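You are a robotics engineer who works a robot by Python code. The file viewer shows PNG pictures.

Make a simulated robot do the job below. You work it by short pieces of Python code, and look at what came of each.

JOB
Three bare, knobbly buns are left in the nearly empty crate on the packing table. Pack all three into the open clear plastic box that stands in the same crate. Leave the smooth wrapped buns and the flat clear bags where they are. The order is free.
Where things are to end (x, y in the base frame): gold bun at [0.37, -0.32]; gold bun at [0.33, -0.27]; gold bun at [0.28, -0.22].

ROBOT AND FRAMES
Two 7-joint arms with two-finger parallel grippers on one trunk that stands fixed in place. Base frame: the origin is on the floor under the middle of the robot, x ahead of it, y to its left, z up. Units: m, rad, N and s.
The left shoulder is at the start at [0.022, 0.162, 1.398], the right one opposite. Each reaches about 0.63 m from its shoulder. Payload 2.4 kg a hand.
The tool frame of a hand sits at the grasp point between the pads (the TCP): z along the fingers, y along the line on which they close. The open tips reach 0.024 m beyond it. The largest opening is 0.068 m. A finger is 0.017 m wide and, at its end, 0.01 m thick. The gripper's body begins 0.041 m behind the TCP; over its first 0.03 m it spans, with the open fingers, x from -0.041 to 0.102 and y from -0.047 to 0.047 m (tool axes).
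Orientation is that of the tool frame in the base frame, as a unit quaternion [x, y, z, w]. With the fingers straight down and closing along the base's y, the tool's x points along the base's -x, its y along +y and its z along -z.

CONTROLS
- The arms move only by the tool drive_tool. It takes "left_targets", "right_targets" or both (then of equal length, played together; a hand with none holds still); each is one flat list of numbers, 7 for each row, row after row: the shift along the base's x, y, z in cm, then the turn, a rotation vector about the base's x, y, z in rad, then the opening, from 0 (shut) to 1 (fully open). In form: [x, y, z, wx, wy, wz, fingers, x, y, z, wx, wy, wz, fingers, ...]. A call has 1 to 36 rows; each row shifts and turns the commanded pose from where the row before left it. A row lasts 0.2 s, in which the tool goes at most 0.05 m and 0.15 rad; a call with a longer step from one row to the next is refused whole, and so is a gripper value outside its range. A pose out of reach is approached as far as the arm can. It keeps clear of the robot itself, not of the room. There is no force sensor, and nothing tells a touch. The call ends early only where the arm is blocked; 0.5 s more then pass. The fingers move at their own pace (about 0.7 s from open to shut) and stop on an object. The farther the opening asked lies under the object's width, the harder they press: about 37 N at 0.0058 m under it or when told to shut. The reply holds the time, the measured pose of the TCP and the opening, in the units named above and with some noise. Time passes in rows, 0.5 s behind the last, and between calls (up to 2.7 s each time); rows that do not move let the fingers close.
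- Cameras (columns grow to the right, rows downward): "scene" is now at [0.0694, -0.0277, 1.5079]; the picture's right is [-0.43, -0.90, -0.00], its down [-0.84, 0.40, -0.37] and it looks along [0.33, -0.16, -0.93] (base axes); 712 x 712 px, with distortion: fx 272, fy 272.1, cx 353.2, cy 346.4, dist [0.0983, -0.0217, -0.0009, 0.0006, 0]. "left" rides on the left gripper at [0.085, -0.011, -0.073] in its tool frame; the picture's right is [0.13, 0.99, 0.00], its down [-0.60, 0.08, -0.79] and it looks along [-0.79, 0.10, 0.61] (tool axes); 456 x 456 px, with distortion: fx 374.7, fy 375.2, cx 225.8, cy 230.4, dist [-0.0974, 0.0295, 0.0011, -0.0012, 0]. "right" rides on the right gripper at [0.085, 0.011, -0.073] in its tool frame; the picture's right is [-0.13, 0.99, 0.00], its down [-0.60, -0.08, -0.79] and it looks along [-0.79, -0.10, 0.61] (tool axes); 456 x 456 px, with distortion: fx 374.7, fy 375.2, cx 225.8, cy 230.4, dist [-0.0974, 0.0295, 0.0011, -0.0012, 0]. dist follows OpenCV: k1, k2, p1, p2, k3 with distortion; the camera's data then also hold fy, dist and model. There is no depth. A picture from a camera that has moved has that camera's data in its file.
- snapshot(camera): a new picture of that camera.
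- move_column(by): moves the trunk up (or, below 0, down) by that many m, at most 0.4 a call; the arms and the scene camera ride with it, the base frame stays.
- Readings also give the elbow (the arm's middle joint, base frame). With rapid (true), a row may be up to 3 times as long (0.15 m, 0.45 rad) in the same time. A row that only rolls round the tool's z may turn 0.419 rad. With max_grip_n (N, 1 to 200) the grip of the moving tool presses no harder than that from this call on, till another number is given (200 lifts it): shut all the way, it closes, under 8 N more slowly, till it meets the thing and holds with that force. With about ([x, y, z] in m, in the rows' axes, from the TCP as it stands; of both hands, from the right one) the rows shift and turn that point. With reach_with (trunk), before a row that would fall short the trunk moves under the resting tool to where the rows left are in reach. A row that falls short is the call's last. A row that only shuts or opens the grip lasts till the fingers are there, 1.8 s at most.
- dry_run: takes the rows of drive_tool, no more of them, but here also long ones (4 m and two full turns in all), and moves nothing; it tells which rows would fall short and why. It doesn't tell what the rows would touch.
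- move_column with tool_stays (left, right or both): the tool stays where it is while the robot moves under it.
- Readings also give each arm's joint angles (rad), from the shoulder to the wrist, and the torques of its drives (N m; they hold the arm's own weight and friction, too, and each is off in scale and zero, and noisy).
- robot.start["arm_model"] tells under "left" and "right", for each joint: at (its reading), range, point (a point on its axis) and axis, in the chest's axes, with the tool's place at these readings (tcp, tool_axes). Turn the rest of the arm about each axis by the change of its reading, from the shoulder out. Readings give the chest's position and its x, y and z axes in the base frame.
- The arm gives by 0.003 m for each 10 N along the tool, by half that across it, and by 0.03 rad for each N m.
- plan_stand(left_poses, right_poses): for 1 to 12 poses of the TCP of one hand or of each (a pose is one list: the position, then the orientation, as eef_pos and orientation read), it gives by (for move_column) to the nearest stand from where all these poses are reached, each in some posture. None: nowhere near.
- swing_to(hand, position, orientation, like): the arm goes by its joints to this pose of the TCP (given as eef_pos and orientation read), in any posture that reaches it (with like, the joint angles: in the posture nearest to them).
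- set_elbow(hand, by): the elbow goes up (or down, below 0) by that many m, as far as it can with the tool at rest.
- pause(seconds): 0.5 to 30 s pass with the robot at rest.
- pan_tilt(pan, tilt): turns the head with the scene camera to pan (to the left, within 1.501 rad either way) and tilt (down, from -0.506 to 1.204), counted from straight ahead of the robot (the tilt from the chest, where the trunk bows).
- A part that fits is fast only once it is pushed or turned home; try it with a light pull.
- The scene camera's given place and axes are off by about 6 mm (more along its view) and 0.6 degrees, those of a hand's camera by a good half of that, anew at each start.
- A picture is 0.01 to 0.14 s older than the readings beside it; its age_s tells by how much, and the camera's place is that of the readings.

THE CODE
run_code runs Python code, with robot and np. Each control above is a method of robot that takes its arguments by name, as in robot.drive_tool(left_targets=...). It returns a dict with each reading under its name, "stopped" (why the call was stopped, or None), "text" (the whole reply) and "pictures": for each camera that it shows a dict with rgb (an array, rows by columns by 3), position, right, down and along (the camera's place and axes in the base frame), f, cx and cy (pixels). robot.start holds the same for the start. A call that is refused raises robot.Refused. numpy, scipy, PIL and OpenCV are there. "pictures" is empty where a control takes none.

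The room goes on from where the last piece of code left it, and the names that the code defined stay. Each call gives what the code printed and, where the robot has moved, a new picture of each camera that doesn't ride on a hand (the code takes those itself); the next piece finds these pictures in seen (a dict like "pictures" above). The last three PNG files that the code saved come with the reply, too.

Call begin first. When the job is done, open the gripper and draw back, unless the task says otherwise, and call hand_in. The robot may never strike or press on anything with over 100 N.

Request:
begin()

```text
The code runs in /workdir/runs/start0.
t: 0.0
left_eef_pos: [0.2275, -0.0043, 1.0216]
left_orientation: [-0.001, 1.0, 0.002, -0.002]
left_finger_gap: 0.0681
left_joint angles: [0.075, -0.014, -0.712, 1.754, 0.031, -1.813, 0.719]
left_joint torques: [3.98, -2.33, 0.01, 4.69, 0.01, -0.03, -0.03]
left_elbow: [0.0563, 0.141, 1.1603]
right_eef_pos: [0.2229, -0.2404, 1.0014]
right_orientation: [0.0, 1.0, 0.0, 0.0]
right_finger_gap: 0.0681
right_joint angles: [-0.185, 0.637, -0.209, 1.885, 0.559, -1.518, 0.349]
right_joint torques: [2.6, 3.25, 2.07, 2.64, 0.01, -0.01, -0.01]
right_elbow: [0.0104, -0.298, 1.1989]
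trunk travel left (down, up): [-0.611, 0.239]
chest position: [0.0052, -0.0031, 1.3983]
chest axes: [[0.9999, 0.0002, -0.0118], [-0.0002, 1.0, 0.0016], [0.0118, -0.0016, 0.9999]]
head pan, tilt: [-0.449, 1.194]
at 0 s; pictures: scene
```

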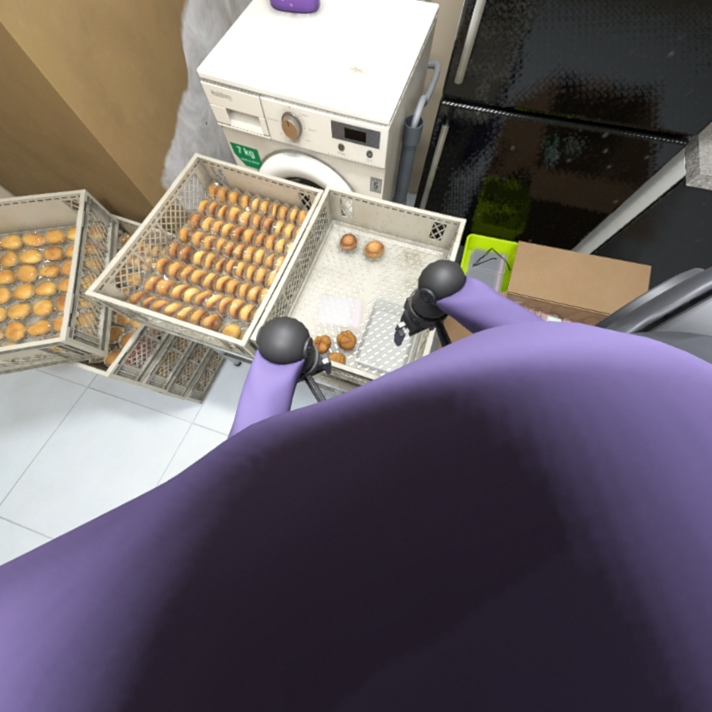

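```python
from PIL import Image
import cv2, json
print(robot.start.keys())
print(robot.start['arm_model'])
def save(p,name,scale=2,crop=None):
    im=Image.fromarray(np.asarray(p['rgb']).astype(np.uint8))
    if crop: im=im.crop(crop)
    im=im.resize((int(im.width*scale),int(im.height*scale)),Image.LANCZOS)
    im.save(name)
S=robot.snapshot(camera='scene'); L=robot.snapshot(camera='left'); R=robot.snapshot(camera='right')
print(S['text'])
for k,v in S['pictures']['scene'].items():
    if k!='rgb': print(k,v)
save(S['pictures']['scene'],'s.png',4,(240,170,490,420))
save(L['pictures']['left'],'l.png',2)
save(R['pictures']['right'],'r.png',2)
```

```text
dict_keys(['stopped', 'text', 't', 'left_eef_pos', 'left_orientation', 'left_finger_gap', 'left_joint angles', 'left_joint torques', 'left_elbow', 'right_eef_pos', 'right_orientation', 'right_finger_gap', 'right_joint angles', 'right_joint torques', 'right_elbow', 'trunk travel left (down, up)', 'chest position', 'chest axes', 'head pan, tilt', 'pictures', 'arm_model'])
{'left': {'at': [0.07487, -0.01466, -0.71209, 1.75475, 0.03229, -1.81287, 0.71942], 'range': [[-1.15192, 2.96706], [-0.40143, 2.56563], [-2.56563, 2.56563], [0.03491, 2.51327], [-2.86234, 2.86234], [-2.00713, 2.00713], [-3.00197, 3.00197]], 'point': [[0.0169, 0.1033, 0.0001], [0.0169, 0.1645, 0.0], [0.0224, 0.1633, -0.0715], [0.0551, 0.1434, -0.2366], [0.112, 0.0947, -0.2443], [0.2212, -0.0013, -0.2067], [0.2219, -0.0014, -0.2617]], 'axis': [[0.0, -1.0, 0.0016], [0.997, 0.0001, 0.0771], [-0.0771, 0.0163, 0.9969], [-0.6524, -0.757, -0.0381], [-0.7272, 0.6393, -0.2502], [-0.6589, -0.7522, -0.0069], [-0.0127, 0.002, 0.9999]], 'slides': [False, False, False, False, False, False, False], 'tcp': [0.2233, -0.0016, -0.3727], 'tool_axes': [[-0.9999, -0.0001, -0.0127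], [0.0, 1.0, -0.002], [0.0127, -0.002, -0.9999]]}, 'right': {'at': [-0.18466, 0.63687, -0.20944, 1.88443, 0.55816, -1.51844, 0.34959], 'range': [[-1.15192, 2.96706], [-0.40143, 2.56563], [-2.56563, 2.56563], [0.03491, 2.51327], [-2.86234, 2.86234], [-2.00713, 2.00713], [-3.00197, 3.00197]], 'point': [[0.0169, -0.0989, 0.0004], [0.0169, -0.16, 0.0005], [0.0064, -0.2028, -0.0561], [0.0066, -0.2982, -0.1962], [0.0769, -0.2875, -0.2212], [0.2178, -0.2361, -0.2274], [0.2185, -0.2363, -0.2823]], 'axis': [[0.0, -1.0, 0.0016], [-0.9834, 0.0003, 0.1814], [-0.1458, -0.596, -0.7897], [0.31, -0.7855, 0.5356], [0.9386, 0.3425, -0.0411], [0.343, -0.9393, 0.0075], [0.0133, -0.0032, -0.9999]], 'slides': [False, False, False, False, False, False, False], 'tcp': [0.22, -0.2366, -0.3933], 'tool_axes': [[-0.9999, -0.0006, -0.0133], [-0.0005, 1.0, -0.0032], [0.0133, -0.0032, -0.9999]]}}
taken
position [ 0.0694 -0.0277  1.5079]
right [-4.329e-01 -9.015e-01 -5.000e-04]
down [-0.8391  0.4031 -0.3651]
along [ 0.3293 -0.1577 -0.931 ]
f 272.0
cx 353.2
cy 346.4
fy 272.1
dist [ 0.0983 -0.0217 -0.0009  0.0006  0.    ]
model radial
age_s 0.051
at 0 s; pictures: s.png, l.png, r.png
```

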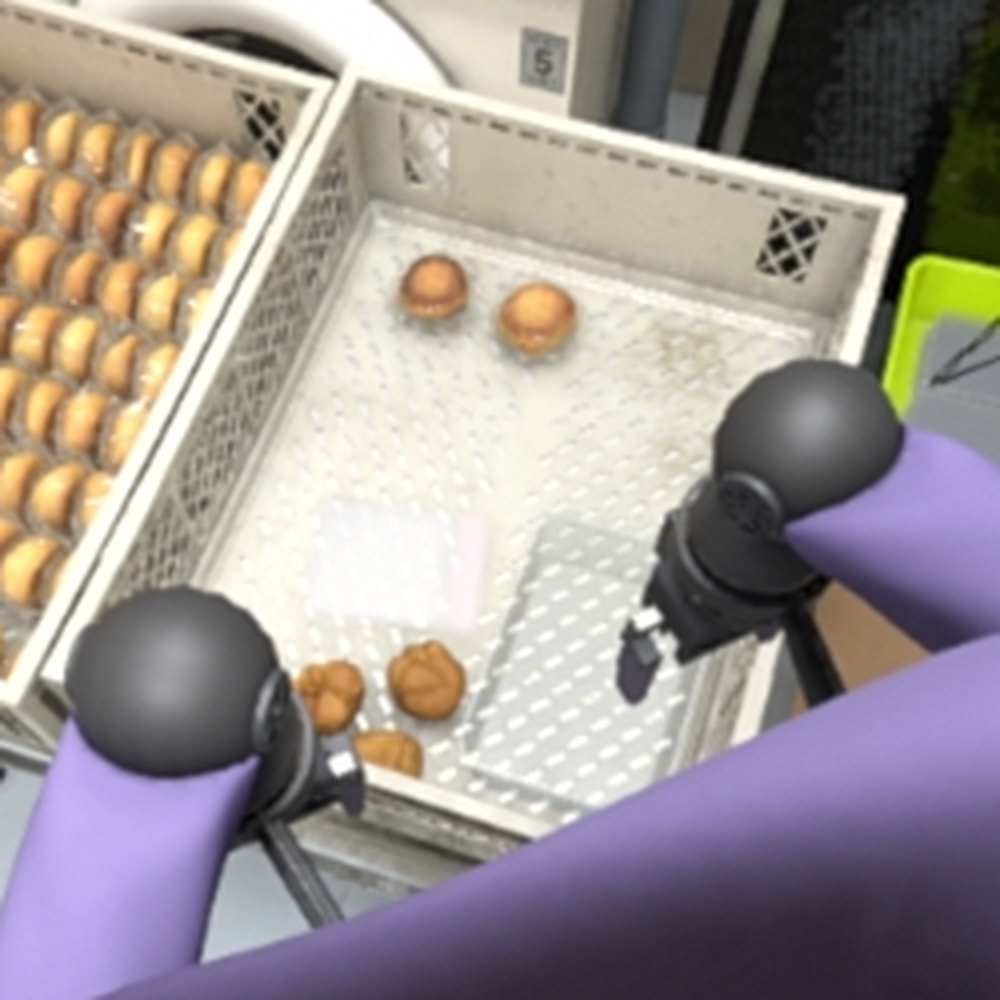

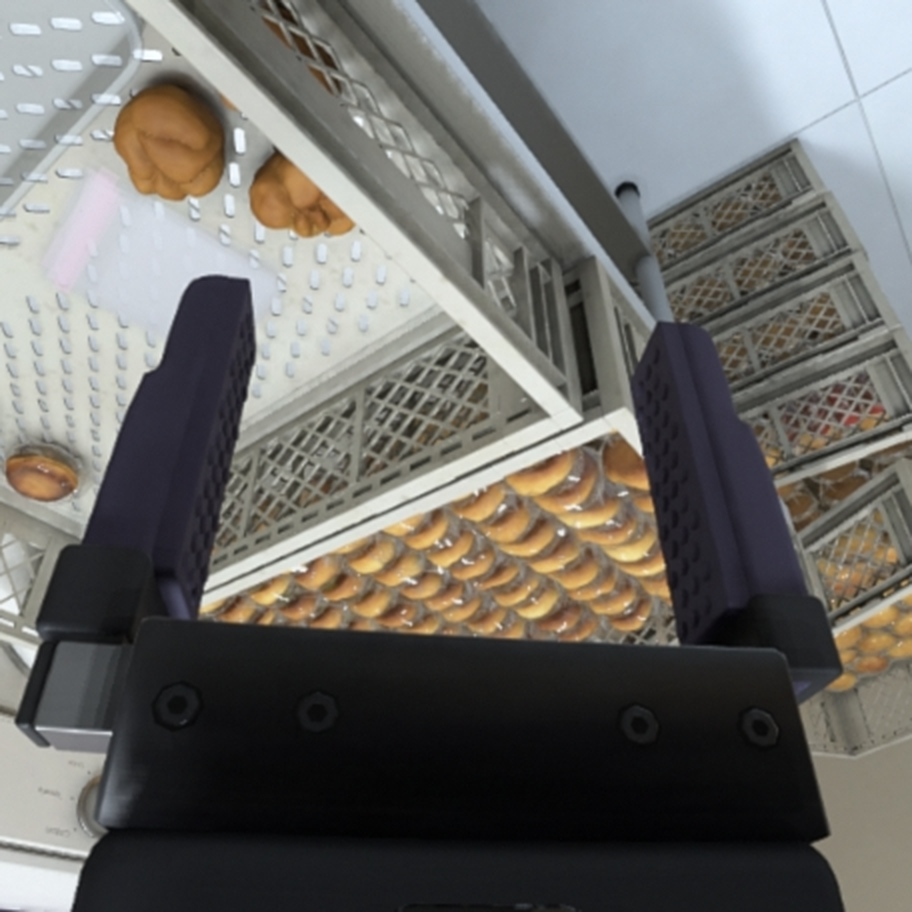

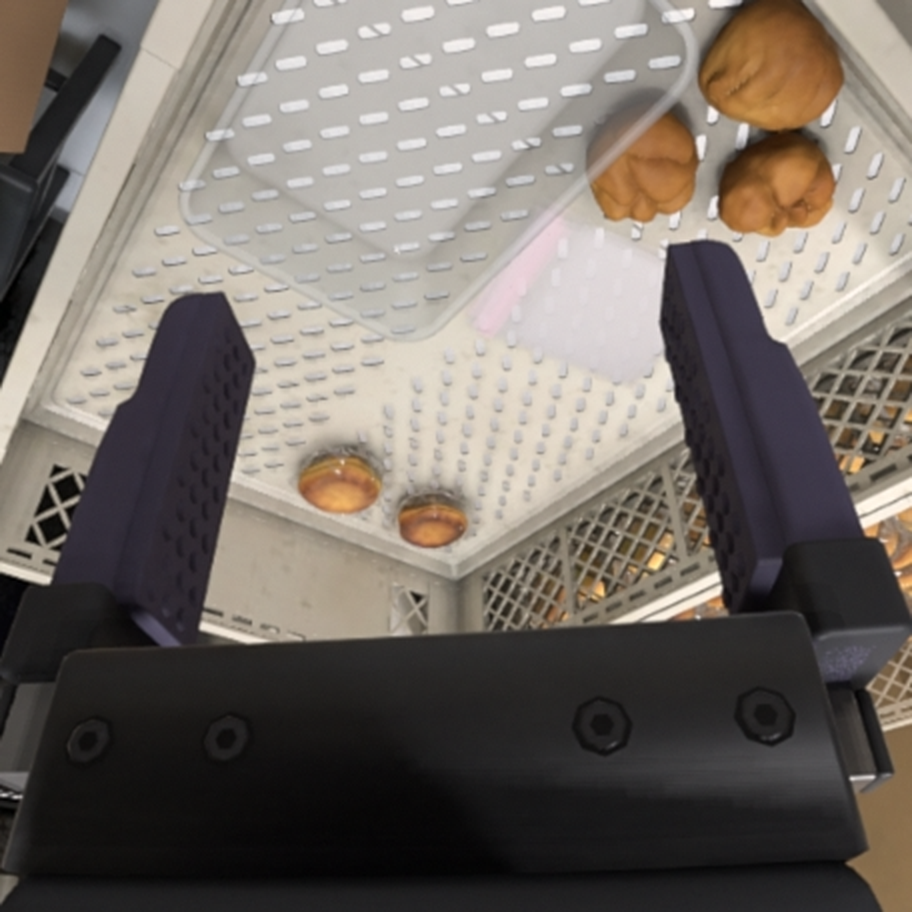

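```python
from scipy.spatial.transform import Rotation as Rot
np.set_printoptions(precision=4,suppress=True)
def K(p): return np.array([[p['f'],0,p['cx']],[0,p.get('fy',p['f']),p['cy']],[0,0,1.]])
def Rm(p): return np.array([p['right'],p['down'],p['along']],float).T
def ray(p,u,v):
    n=cv2.undistortPointsIter(np.array([[[u,v]]],float),K(p),np.array(p['dist'],float),None,None,(3,100,1e-9))[0,0]
    d=Rm(p)@np.array([n[0],n[1],1.]); return np.array(p['position'],float),d/np.linalg.norm(d)
def proj(p,X):
    X=np.atleast_2d(X).astype(float)
    c=(X-np.array(p['position']))@Rm(p)
    return cv2.projectPoints(c,np.zeros(3),np.zeros(3),K(p),np.array(p['dist'],float))[0][:,0]
def onz(p,u,v,z):
    o,d=ray(p,u,v); return o+d*(z-o[2])/d[2]
def tri(*obs):
    A=np.zeros((3,3));b=np.zeros(3);rs=[ray(*o) for o in obs]
    for o,d in rs:
        M=np.eye(3)-np.outer(d,d);A+=M;b+=M@o
    X=np.linalg.solve(A,b)
    return X,[round(float(np.linalg.norm(np.cross(X-o,d))),4) for o,d in rs]
s0=S['pictures']['scene'];l0=L['pictures']['left'];r0=R['pictures']['right']
def sc(u,v): return (s0,240+(u+.5)/4-.5,170+(v+.5)/4-.5)
def h(p,u,v,k=2): return (p,(u+.5)/k-.5,(v+.5)/k-.5)
print('A',tri(sc(427,680),h(l0,170,142),h(r0,642,163)))
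print('B',tri(sc(328,695),h(l0,303,190),h(r0,777,183)))
print('C',tri(sc(385,765),h(r0,771,62)))
print('w1',tri(sc(433,287),h(r0,432,520)))
print('w2',tri(sc(537,317),h(r0,340,483),h(l0,42,473)))
print('crate near-left top',tri(sc(55,680),h(l0,580,418)))
print('bag corner',tri(sc(485,518),h(l0,55,285),h(r0,480,335)))
print('box far-left corner',tri(sc(548,515),h(r0,415,340)))
print('box near-left corner',tri(sc(465,760),h(r0,692,50),h(l0,138,45)))
print('crate far-left floor',tri(sc(375,210),h(r0,457,568)))
```

```text
A (array([ 0.3862, -0.1518,  0.6812]), [0.0085, 0.002, 0.0066])
B (array([ 0.4046, -0.0727,  0.6891]), [0.0096, 0.002, 0.0079])
C (array([ 0.3268, -0.0921,  0.7005]), [0.0079, 0.0079])
w1 (array([ 0.7657, -0.3341,  0.6644]), [0.0059, 0.0059])
w2 (array([ 0.7197, -0.3875,  0.6588]), [0.0368, 0.0279, 0.0641])
crate near-left top (array([0.4472, 0.095 , 0.8178]), [0.0038, 0.0038])
bag corner (array([ 0.5146, -0.2609,  0.6699]), [0.0105, 0.0051, 0.0056])
box far-left corner (array([ 0.4611, -0.2969,  0.7295]), [0.0054, 0.0054])
box near-left corner (array([ 0.2979, -0.1419,  0.7383]), [0.0052, 0.0063, 0.0049])
crate far-left floor (array([ 0.8823, -0.3242,  0.6557]), [0.007, 0.007])
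at 0 s; pictures: none, as the robot has not moved
```

```python
def Rdown(yaw,tilt=0.,roll=0.):
    # yaw: direction in which the hand camera looks (0 = +x); tilt>0: fingers point forward along that direction
    R0=Rot.from_quat([0,1,0,0])
    return Rot.from_euler('z',yaw,degrees=True)*Rot.from_euler('y',-tilt,degrees=True)*Rot.from_euler('x',roll,degrees=True)*R0
def pose(p,R): return [float(x) for x in p]+[float(x) for x in R.as_quat()]
for yaw in [0,-45,45,90,-90,135,-135,180]:
    for hand in ['right','left']:
        ps=[pose([0.386,-0.152,0.68],Rdown(yaw)),pose([0.405,-0.073,0.68],Rdown(yaw)),pose([0.327,-0.092,0.68],Rdown(yaw)),pose([0.37,-0.32,0.69],Rdown(yaw)),pose([0.28,-0.22,0.69],Rdown(yaw)),pose([0.33,-0.15,0.85],Rdown(yaw))]
        try:
            r=robot.plan_stand(**{hand+'_poses':ps}); print(yaw,hand,r['text'])
        except Exception as e: print(yaw,hand,e)
```

```text
0 right by: -0.5
0 left by: None
-45 right by: -0.5
-45 left by: None
45 right by: -0.5
45 left by: None
90 right by: -0.5
90 left by: None
-90 right by: -0.5
-90 left by: None
135 right by: -0.5
135 left by: None
-135 right by: -0.5
-135 left by: None
180 right by: -0.5
180 left by: None
at 0 s; pictures: scene
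```

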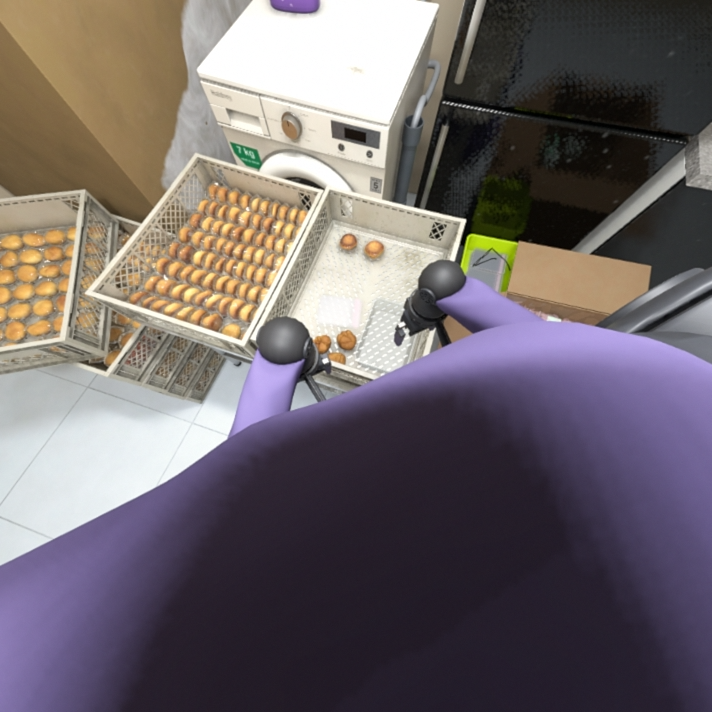

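```python
pts={'A':[0.386,-0.152,0.68],'B':[0.405,-0.073,0.68],'C':[0.327,-0.092,0.68],'t1':[0.37,-0.32,0.69],'t2':[0.33,-0.27,0.69],'t3':[0.28,-0.22,0.69]}
for k,p in pts.items():
    out=[]
    for tilt in [-15,0,10,20,30]:
        r=robot.plan_stand(right_poses=[pose(p,Rdown(0,tilt))]); out.append((tilt,r['text']))
    print(k,out)
for k,p in pts.items():
    out=[]
    for tilt in [0,20]:
        r=robot.plan_stand(left_poses=[pose(p,Rdown(0,tilt))]); out.append((tilt,r['text']))
    print('L',k,out)
r=robot.dry_run(right_targets=[16,9,-32,0,0,0,1]); print(r['text'])
```

```text
A [(-15, 'by: -0.5'), (0, 'by: -0.4'), (10, 'by: -0.4'), (20, 'by: -0.4'), (30, 'by: -0.4')]
B [(-15, 'by: -0.6'), (0, 'by: -0.5'), (10, 'by: -0.4'), (20, 'by: -0.4'), (30, 'by: -0.4')]
C [(-15, 'by: -0.4'), (0, 'by: -0.4'), (10, 'by: -0.3'), (20, 'by: -0.3'), (30, 'by: -0.3')]
t1 [(-15, 'by: -0.5'), (0, 'by: -0.4'), (10, 'by: -0.4'), (20, 'by: -0.4'), (30, 'by: -0.4')]
t2 [(-15, 'by: -0.4'), (0, 'by: -0.4'), (10, 'by: -0.3'), (20, 'by: -0.3'), (30, 'by: -0.3')]
t3 [(-15, 'by: -0.4'), (0, 'by: -0.3'), (10, 'by: -0.3'), (20, 'by: -0.3'), (30, 'by: -0.3')]
L A [(0, 'by: -0.6'), (20, 'by: -0.6')]
L B [(0, 'by: -0.6'), (20, 'by: -0.5')]
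L C [(0, 'by: -0.5'), (20, 'by: -0.4')]
L t1 [(0, 'by: None'), (20, 'by: None')]
L t2 [(0, 'by: None'), (20, 'by: None')]
L t3 [(0, 'by: None'), (20, 'by: None')]
right hand would fall short: row 1 (row 1: the arm is stretched; short by 0.205 m and 0.0 rad; the last pose is in reach with the trunk moved by -0.3 m; with reach_with the robot looks for a place from which the rows are in reach)
at 0 s; pictures: scene
```

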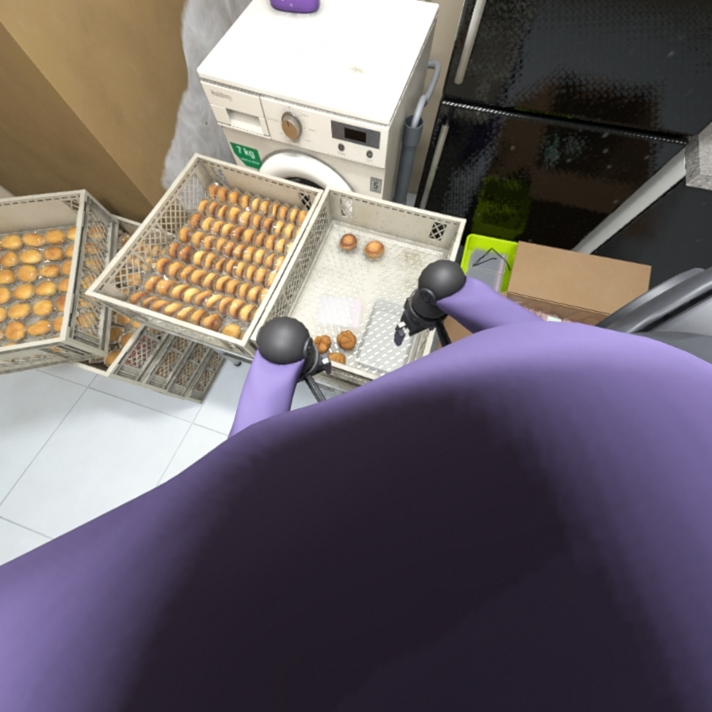

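```python
state={}
def upd(r):
    global last
    if 'right_eef_pos' in r: last=r
    return r
last=robot.start
grip={'left':1.,'right':1.}
def cur(hand): return np.array(last[hand+'_eef_pos'],float),Rot.from_quat(last[hand+'_orientation'])
def rows_to(hand,p,R=None,g=None,step=0.03,astep=0.1,start=None,n=None):
    p0,R0=start if start is not None else cur(hand)
    if R is None: R=R0
    if g is None: g=grip[hand]
    dp=np.array(p,float)-p0; w=(R*R0.inv()).as_rotvec()
    if n is None: n=int(max(1,np.ceil(np.linalg.norm(dp)/step),np.ceil(np.linalg.norm(w)/astep)))
    return [[*(dp/n*100),*(w/n),g]]*n
def flat(rows): return [float(x) for r in rows for x in r]
def show(hand,r=None):
    r=r or last
    print(hand,'pos',np.array(r[hand+'_eef_pos']),'q',np.array(r[hand+'_orientation']),'gap',r[hand+'_finger_gap'],'elbow',np.array(r[hand+'_elbow']),'\n  q',np.array(r[hand+'_joint angles']),'tau',np.array(r[hand+'_joint torques']),'stopped',r['stopped'])
def dry(hand,p,R=None,**k):
    r=robot.dry_run(**{hand+'_targets':flat(rows_to(hand,p,R,**k))}); print(r['text']); return r
def go(hand,p,R=None,g=None,step=0.03,astep=0.1,quiet=False,**k):
    if g is not None: grip[hand]=g
    rows=rows_to(hand,p,R,g,step,astep)
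    for i in range(0,len(rows),36):
        r=upd(robot.drive_tool(**{hand+'_targets':flat(rows[i:i+36])},**k))
        if r['stopped']: break
    if not quiet or r['stopped']: show(hand)
    return r
def snap(c): return robot.snapshot(camera=c)['pictures'][c]
dry('left',[0.22,0.22,1.08],Rdown(0))
dry('right',[0.27,-0.17,1.02],Rdown(0,-20))
```

```text
every row is in reach
every row is in reach
at 0 s; pictures: scene
```

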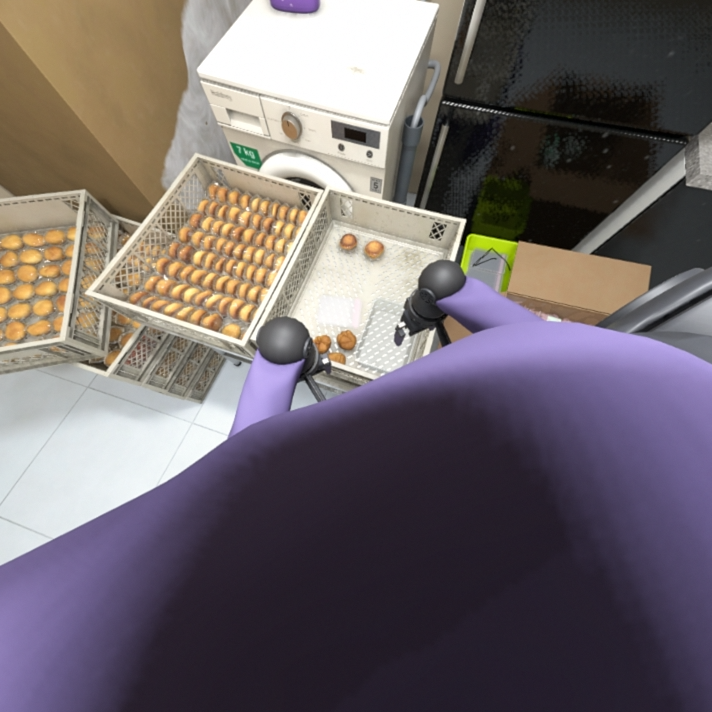

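```python
go('left',[0.24,0.24,1.15],Rdown(0))
go('right',[0.27,-0.17,1.02],Rdown(0,-20))
views=[]
def view(c,name=None,scale=2):
    p=snap(c); p=dict(p); p['cam']=c
    if c!='scene': p['tcp']=cur(c)
    views.append(p)
    if name: save(p,name,scale)
    print('view',len(views)-1,c)
    return p
view('right','r.png')
s1=view('scene'); save(s1,'s.png',4,(230,170,480,420))
```

```text
left pos [0.2395 0.2404 1.1497] q [ 0.     1.    -0.001  0.   ] gap 0.0681 elbow [0.0614 0.3744 1.2932] 
  q [ 0.138  1.127 -0.309  2.265  1.127 -1.724  0.757] tau [ 4.92  3.7   4.15  2.07 -0.03 -0.09  0.07] stopped None
right pos [ 0.269  -0.1709  1.0192] q [ 0.     0.985  0.    -0.172] gap 0.0681 elbow [ 0.1103 -0.2394  1.1895] 
  q [ 0.302  0.382 -0.431  1.501  0.592 -1.939  0.396] tau [ 5.04  1.98  1.76  2.91  0.12 -0.29  0.01] stopped None
view 0 right
view 1 scene
at 4 s; pictures: scene, r.png, s.png
```

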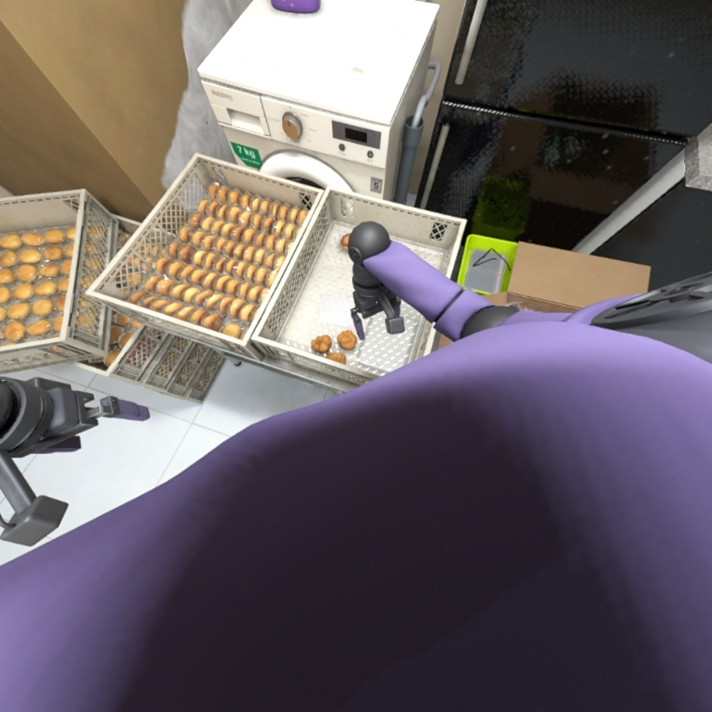

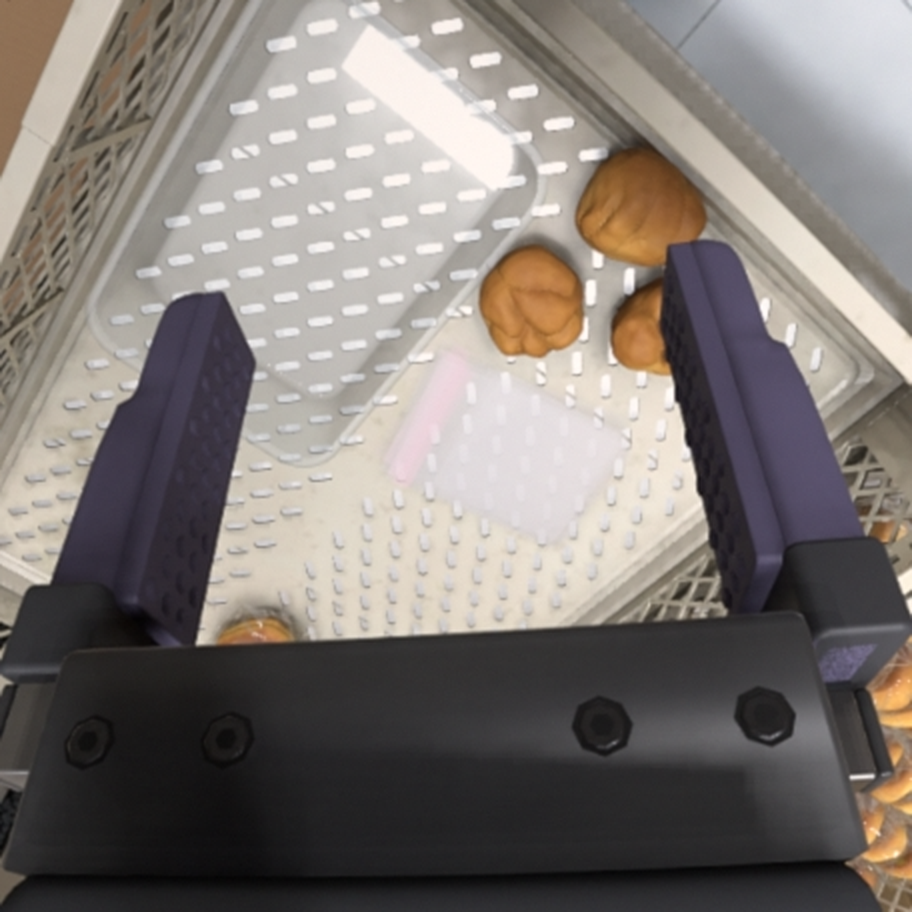

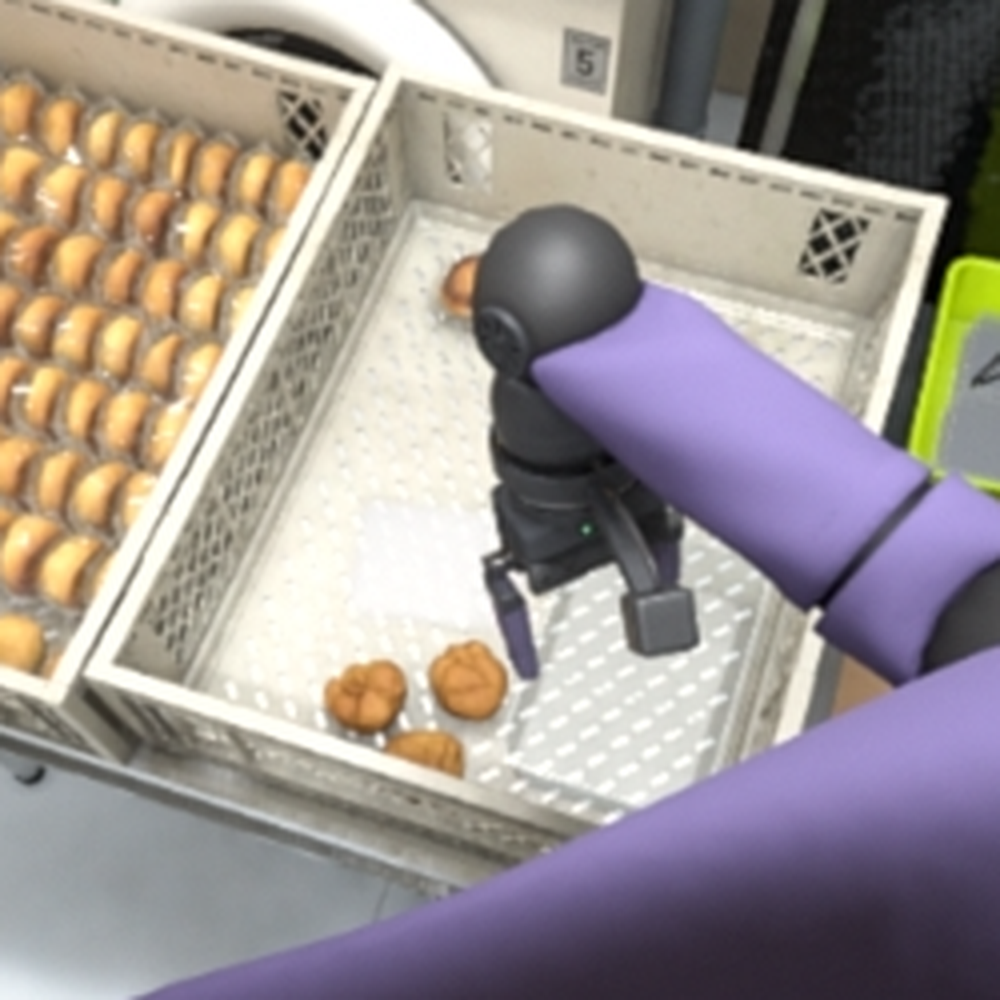

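```python
r=upd(robot.move_column(by=-0.15,tool_stays='both')); print(r['text'])
go('right',[0.30,-0.11,0.97],Rdown(0,-15))
view('right','r.png')
s1=view('scene'); save(s1,'s.png',3,(200,150,533,483))
```

```text
t: 7.2
left_eef_pos: [0.2409, 0.2402, 1.1499]
left_orientation: [0.0, 1.0, -0.001, 0.0]
left_finger_gap: 0.0681
left_joint angles: [0.911, 1.299, -0.449, 2.33, 1.751, -2.005, 0.97]
left_joint torques: [4.37, 2.97, 4.42, -0.19, -0.04, 0.07, -0.06]
left_elbow: [0.1023, 0.391, 1.2202]
right_eef_pos: [0.2675, -0.1718, 1.0194]
right_orientation: [0.0, 0.985, 0.0, -0.171]
right_finger_gap: 0.0681
right_joint angles: [0.82, 0.836, -0.864, 1.963, 1.414, -2.009, 0.986]
right_joint torques: [5.79, 2.03, 3.31, 1.45, 0.24, -0.15, 0.02]
right_elbow: [0.1651, -0.3248, 1.1372]
trunk travel left (down, up): [-0.461, 0.389]
chest position: [0.0138, 0.0008, 1.2513]
chest axes: [[0.999, 0.0, -0.0439], [0.0, 1.0, -0.0005], [0.0439, 0.0005, 0.999]]
head pan, tilt: [-0.449, 1.194]
right pos [ 0.2995 -0.1095  0.9688] q [-0.001  0.991 -0.003 -0.135] gap 0.0681 elbow [ 0.2025 -0.2863  1.1309] 
  q [ 0.96   0.632 -1.178  1.744  1.286 -1.775  1.021] tau [ 6.75  1.29  3.47  1.64  0.1  -0.04  0.04] stopped None
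view 2 right
view 3 scene
at 8 s; pictures: scene, r.png, s.png
```

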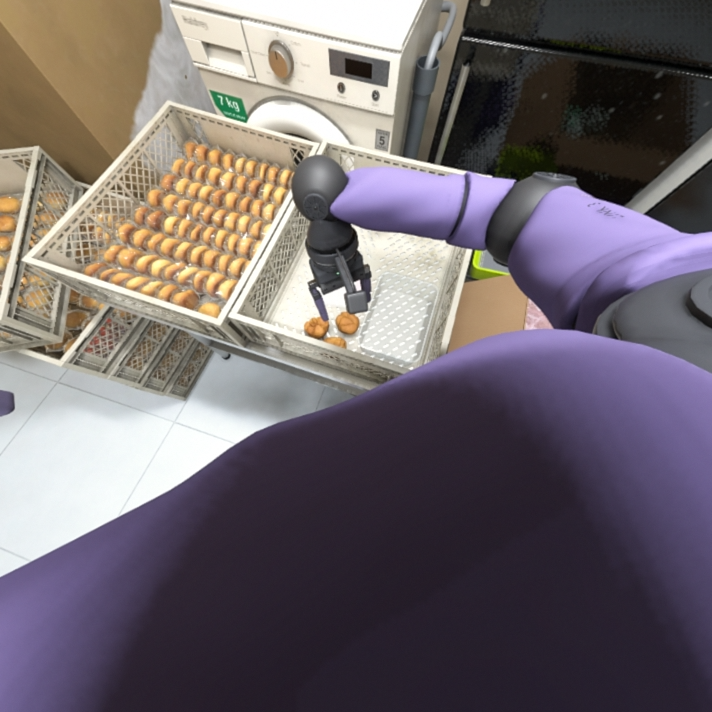

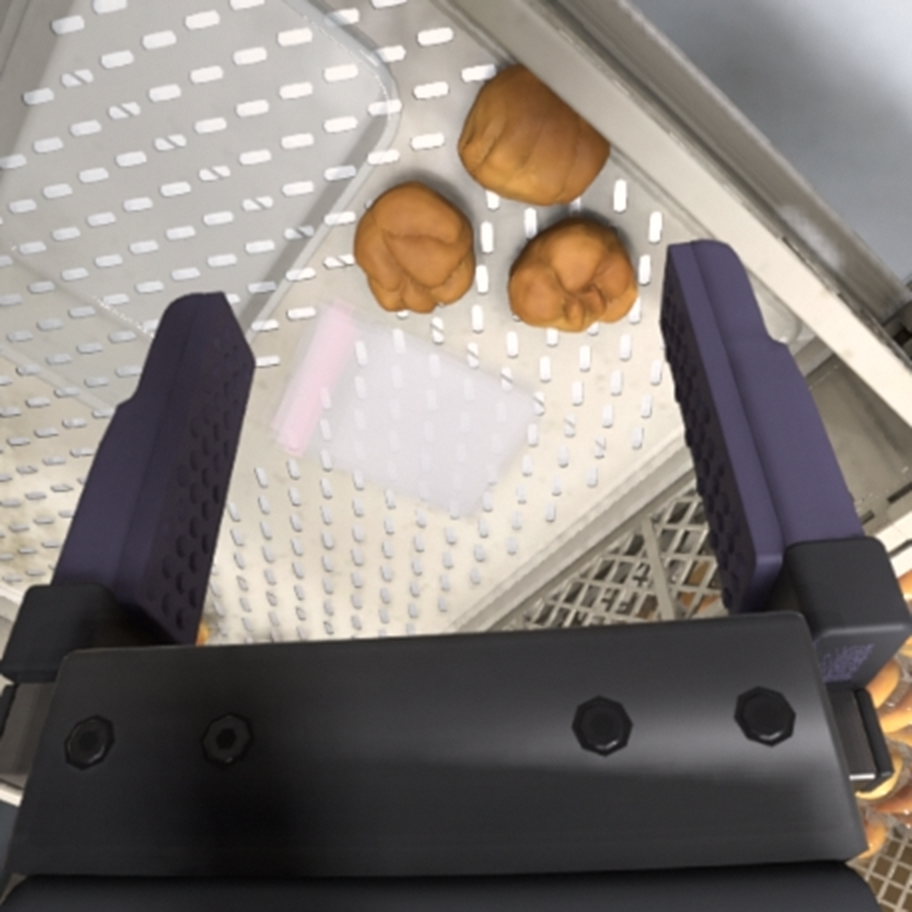

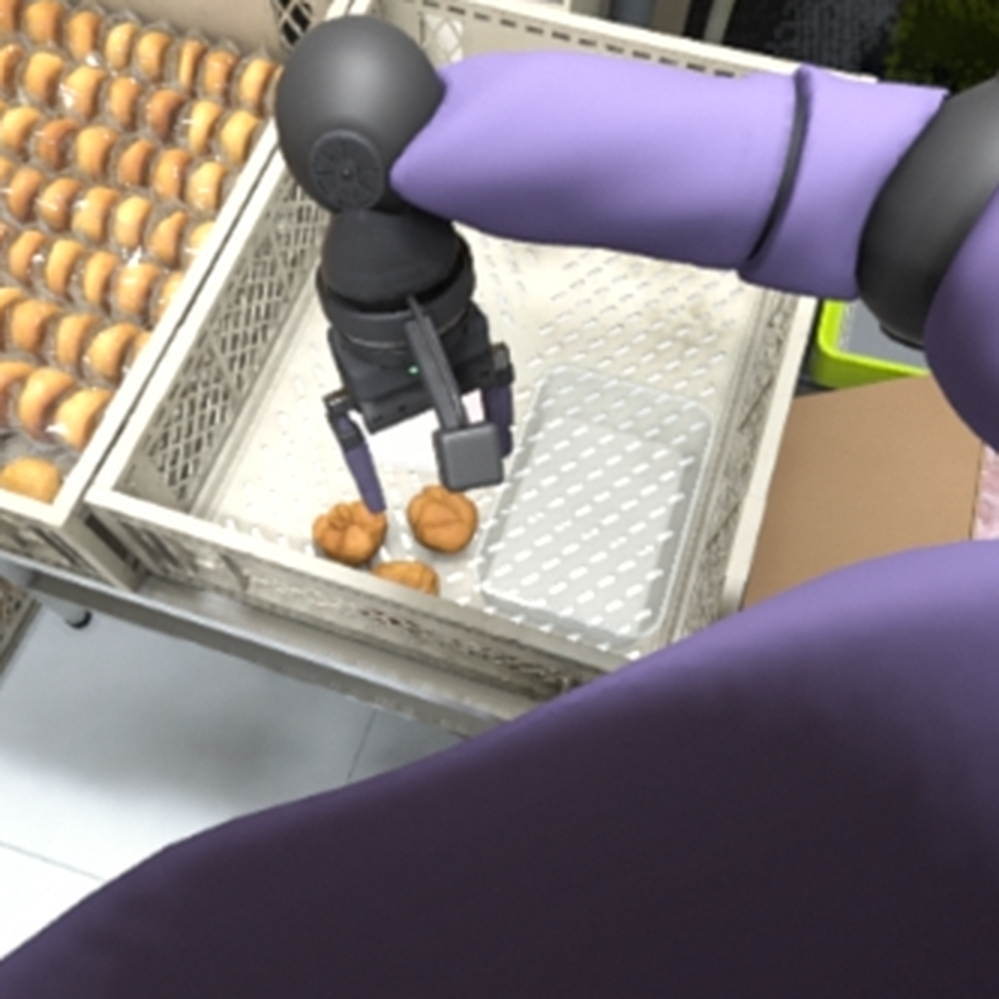

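```python
go('left',[0.28,0.22,1.02],Rdown(-50))
view('left','l.png')
dry('right',[0.33,-0.21,0.94],Rdown(55,-15))
go('right',[0.33,-0.21,0.94],Rdown(55,-15))
view('right','r.png')
dry('right',[0.39,-0.19,0.93],Rdown(105,-15))
go('right',[0.39,-0.19,0.93],Rdown(105,-15))
view('right','r2.png')
```

```text
left pos [0.2774 0.2178 1.0194] q [ 0.424  0.906 -0.004  0.003] gap 0.0681 elbow [0.1155 0.3748 1.1729] 
  q [ 0.742  1.171 -0.846  2.203  1.265 -1.656  0.024] tau [ 6.12  2.62  4.73  1.4   0.   -0.1   0.04] stopped None
view 4 left
every row is in reach
right pos [ 0.3332 -0.2103  0.9412] q [-0.456  0.881 -0.056 -0.114] gap 0.0681 elbow [ 0.1861 -0.3186  1.1464] 
  q [ 1.025  0.803 -1.328  1.632  1.124 -1.656 -0.14 ] tau [ 7.15  1.28  3.29  1.18 -0.04 -0.22  0.05] stopped None
view 5 right
every row is in reach
right pos [ 0.3886 -0.1884  0.9302] q [ 0.788 -0.602  0.103  0.081] gap 0.0681 elbow [ 0.2155 -0.2868  1.1534] 
  q [ 1.136  0.658 -1.497  1.466  0.991 -1.464 -0.956] tau [ 8.08  1.48  3.42  1.06 -0.28 -0.13  0.04] stopped None
view 6 right
at 16 s; pictures: scene, l.png, r.png, r2.png
```

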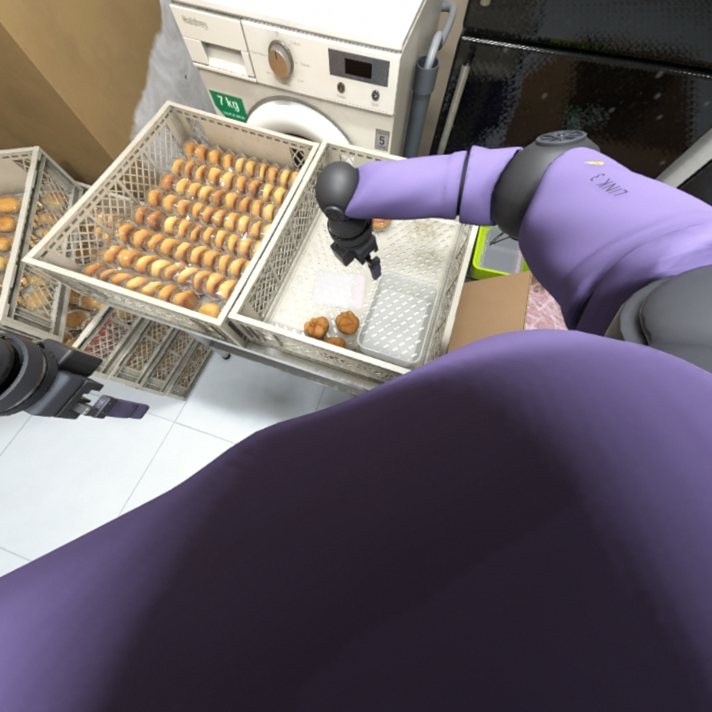

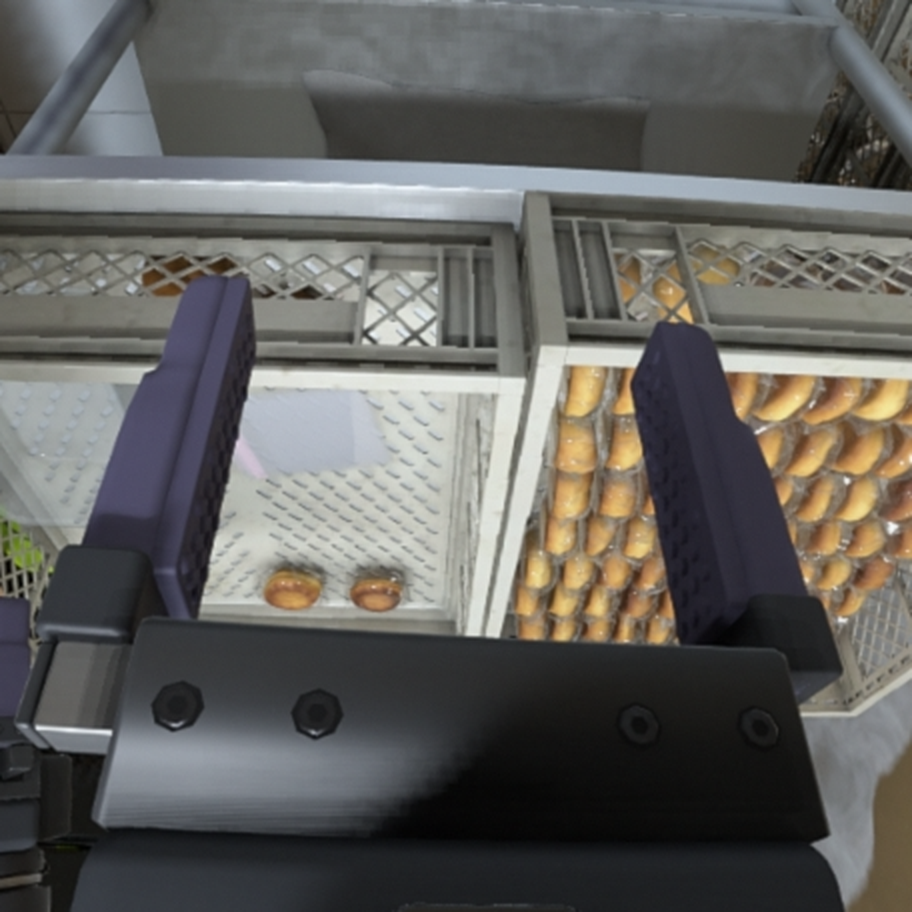

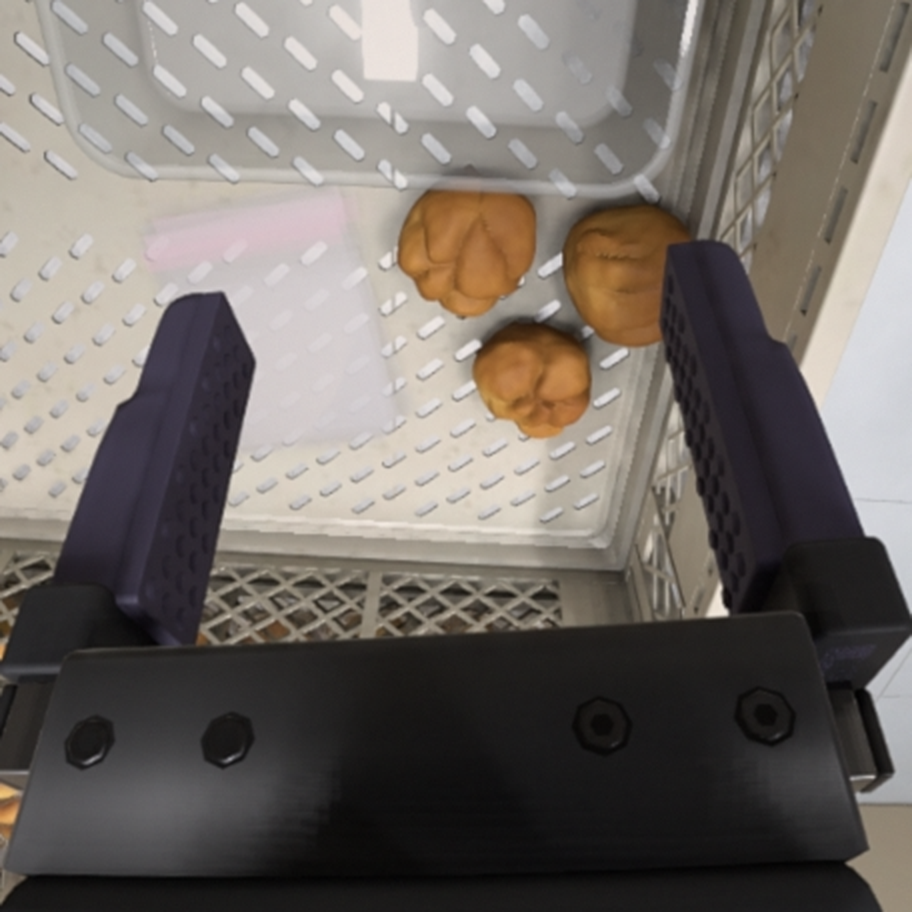

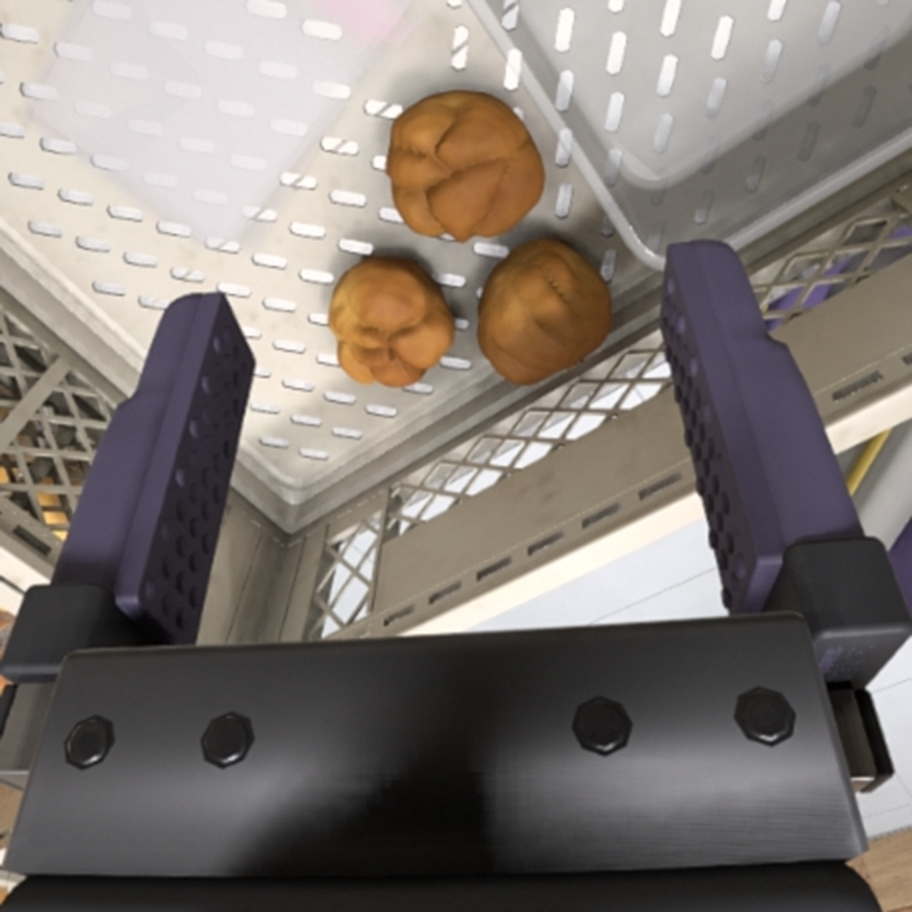

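```python
V=views
print('A',tri(h(r0,642,163),h(V[0],531,300),h(V[2],415,247),h(V[5],468,245),h(V[6],465,165)))
print('B',tri(h(r0,777,183),h(V[2],574,274),h(V[5],533,379),h(V[6],392,321)))
print('C',tri(h(r0,771,62),h(V[0],642,205),h(V[2],534,135),h(V[5],632,274),h(V[6],545,311)))
print('bag corner near-left',tri(h(V[0],632,432),h(V[2],540,402),h(V[5],398,432),h(V[6],228,255)))
print('crate corner floor',tri(h(V[0],868,375),h(V[5],607,545),h(V[6],292,500)))
def ortho(p,z,x0=0.15,x1=0.6,y0=-0.42,y1=0.08,res=0.001):
    xs=np.arange(x1,x0,-res);ys=np.arange(y1,y0,-res)
    X,Y=np.meshgrid(xs,ys,indexing='ij')
    P=np.stack([X.ravel(),Y.ravel(),np.full(X.size,z)],1)
    c=(P-np.array(p['position']))@Rm(p)
    uv=fproj(p,P)
    return cv2.remap(np.asarray(p['rgb']).astype(np.uint8),uv[:,0].reshape(X.shape).astype(np.float32),uv[:,1].reshape(X.shape).astype(np.float32),cv2.INTER_CUBIC)
def fproj(p,P):
    c=(np.atleast_2d(P)-np.array(p['position']))@Rm(p)
    x=c[:,0]/c[:,2];y=c[:,1]/c[:,2];k1,k2,p1,p2,k3=p['dist'];r2=x*x+y*y
    f=1+k1*r2+k2*r2*r2
    xd=x*f+2*p1*x*y+p2*(r2+2*x*x);yd=y*f+p1*(r2+2*y*y)+2*p2*x*y
    uv=np.stack([p['f']*xd+p['cx'],p['fy']*yd+p['cy']],1)
    uv[(c[:,2]<0.005)|(r2>3)]=-1000
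    return uv
ims=[ortho(p,0.66) for p in [V[0],V[2],V[5],V[6]]]
Image.fromarray(np.vstack([np.hstack(ims[:2]),np.hstack(ims[2:])])).save('o.png')
```

```text
A (array([ 0.3845, -0.151 ,  0.6726]), [0.0046, 0.0016, 0.0021, 0.0017, 0.0029])
B (array([ 0.4108, -0.0656,  0.6683]), [0.0041, 0.002, 0.002, 0.0016])
C (array([ 0.3327, -0.0829,  0.6695]), [0.0034, 0.0017, 0.0019, 0.0009, 0.003])
bag corner near-left (array([ 0.4975, -0.088 ,  0.6599]), [0.0054, 0.0028, 0.0037, 0.001])
crate corner floor (array([0.4626, 0.0766, 0.6577]), [0.0008, 0.0019, 0.0012])
at 16 s; pictures: o.png
```

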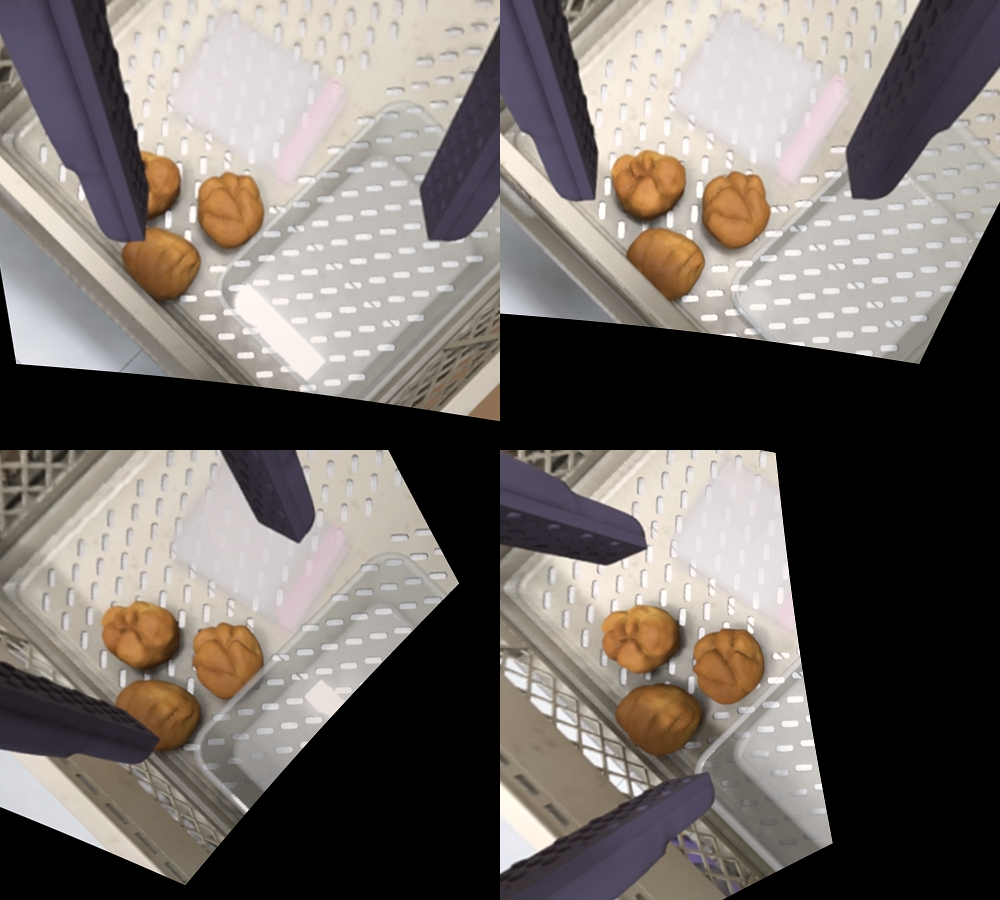

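```python
r=upd(robot.move_column(by=-0.08,tool_stays='both')); print(r['stopped'],r['chest position'],r['chest axes']); show('left')
dry('right',[0.43,-0.16,0.90],Rdown(145,-15))
go('right',[0.43,-0.16,0.90],Rdown(145,-15))
view('right','r.png')
dry('right',[0.44,-0.10,0.90],Rdown(185,-15))
go('right',[0.44,-0.10,0.90],Rdown(185,-15))
view('right','r2.png')
```

```text
None [0.0231, -0.0004, 1.1683] [[0.9971, 0.0, -0.0759], [0.0, 1.0, -0.0005], [0.0759, 0.0004, 0.9971]]
left pos [0.2763 0.2171 1.0199] q [ 0.424  0.906 -0.003  0.003] gap 0.0681 elbow [0.1345 0.3778 1.1188] 
  q [ 0.988  1.19  -0.723  2.278  1.539 -1.88   0.106] tau [ 5.33  2.71  4.42  0.05 -0.07  0.06 -0.04] stopped None
every row is in reach
right pos [ 0.4308 -0.1602  0.8979] q [ 0.947 -0.294  0.123  0.039] gap 0.0681 elbow [ 0.2311 -0.2871  1.1018] 
  q [ 1.306  0.653 -1.503  1.52   1.044 -1.4   -1.618] tau [ 8.25  0.78  3.62  1.01 -0.32  0.05  0.03] stopped None
view 7 right
every row is in reach
right pos [ 0.4393 -0.0989  0.9013] q [ 0.99   0.041  0.131 -0.008] gap 0.0681 elbow [ 0.2429 -0.2648  1.1007] 
  q [ 1.332  0.559 -1.529  1.494  1.107 -1.255 -2.227] tau [ 9.33  0.69  3.99  1.02 -0.12  0.08  0.01] stopped None
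view 8 right
at 22 s; pictures: scene, r.png, r2.png
```

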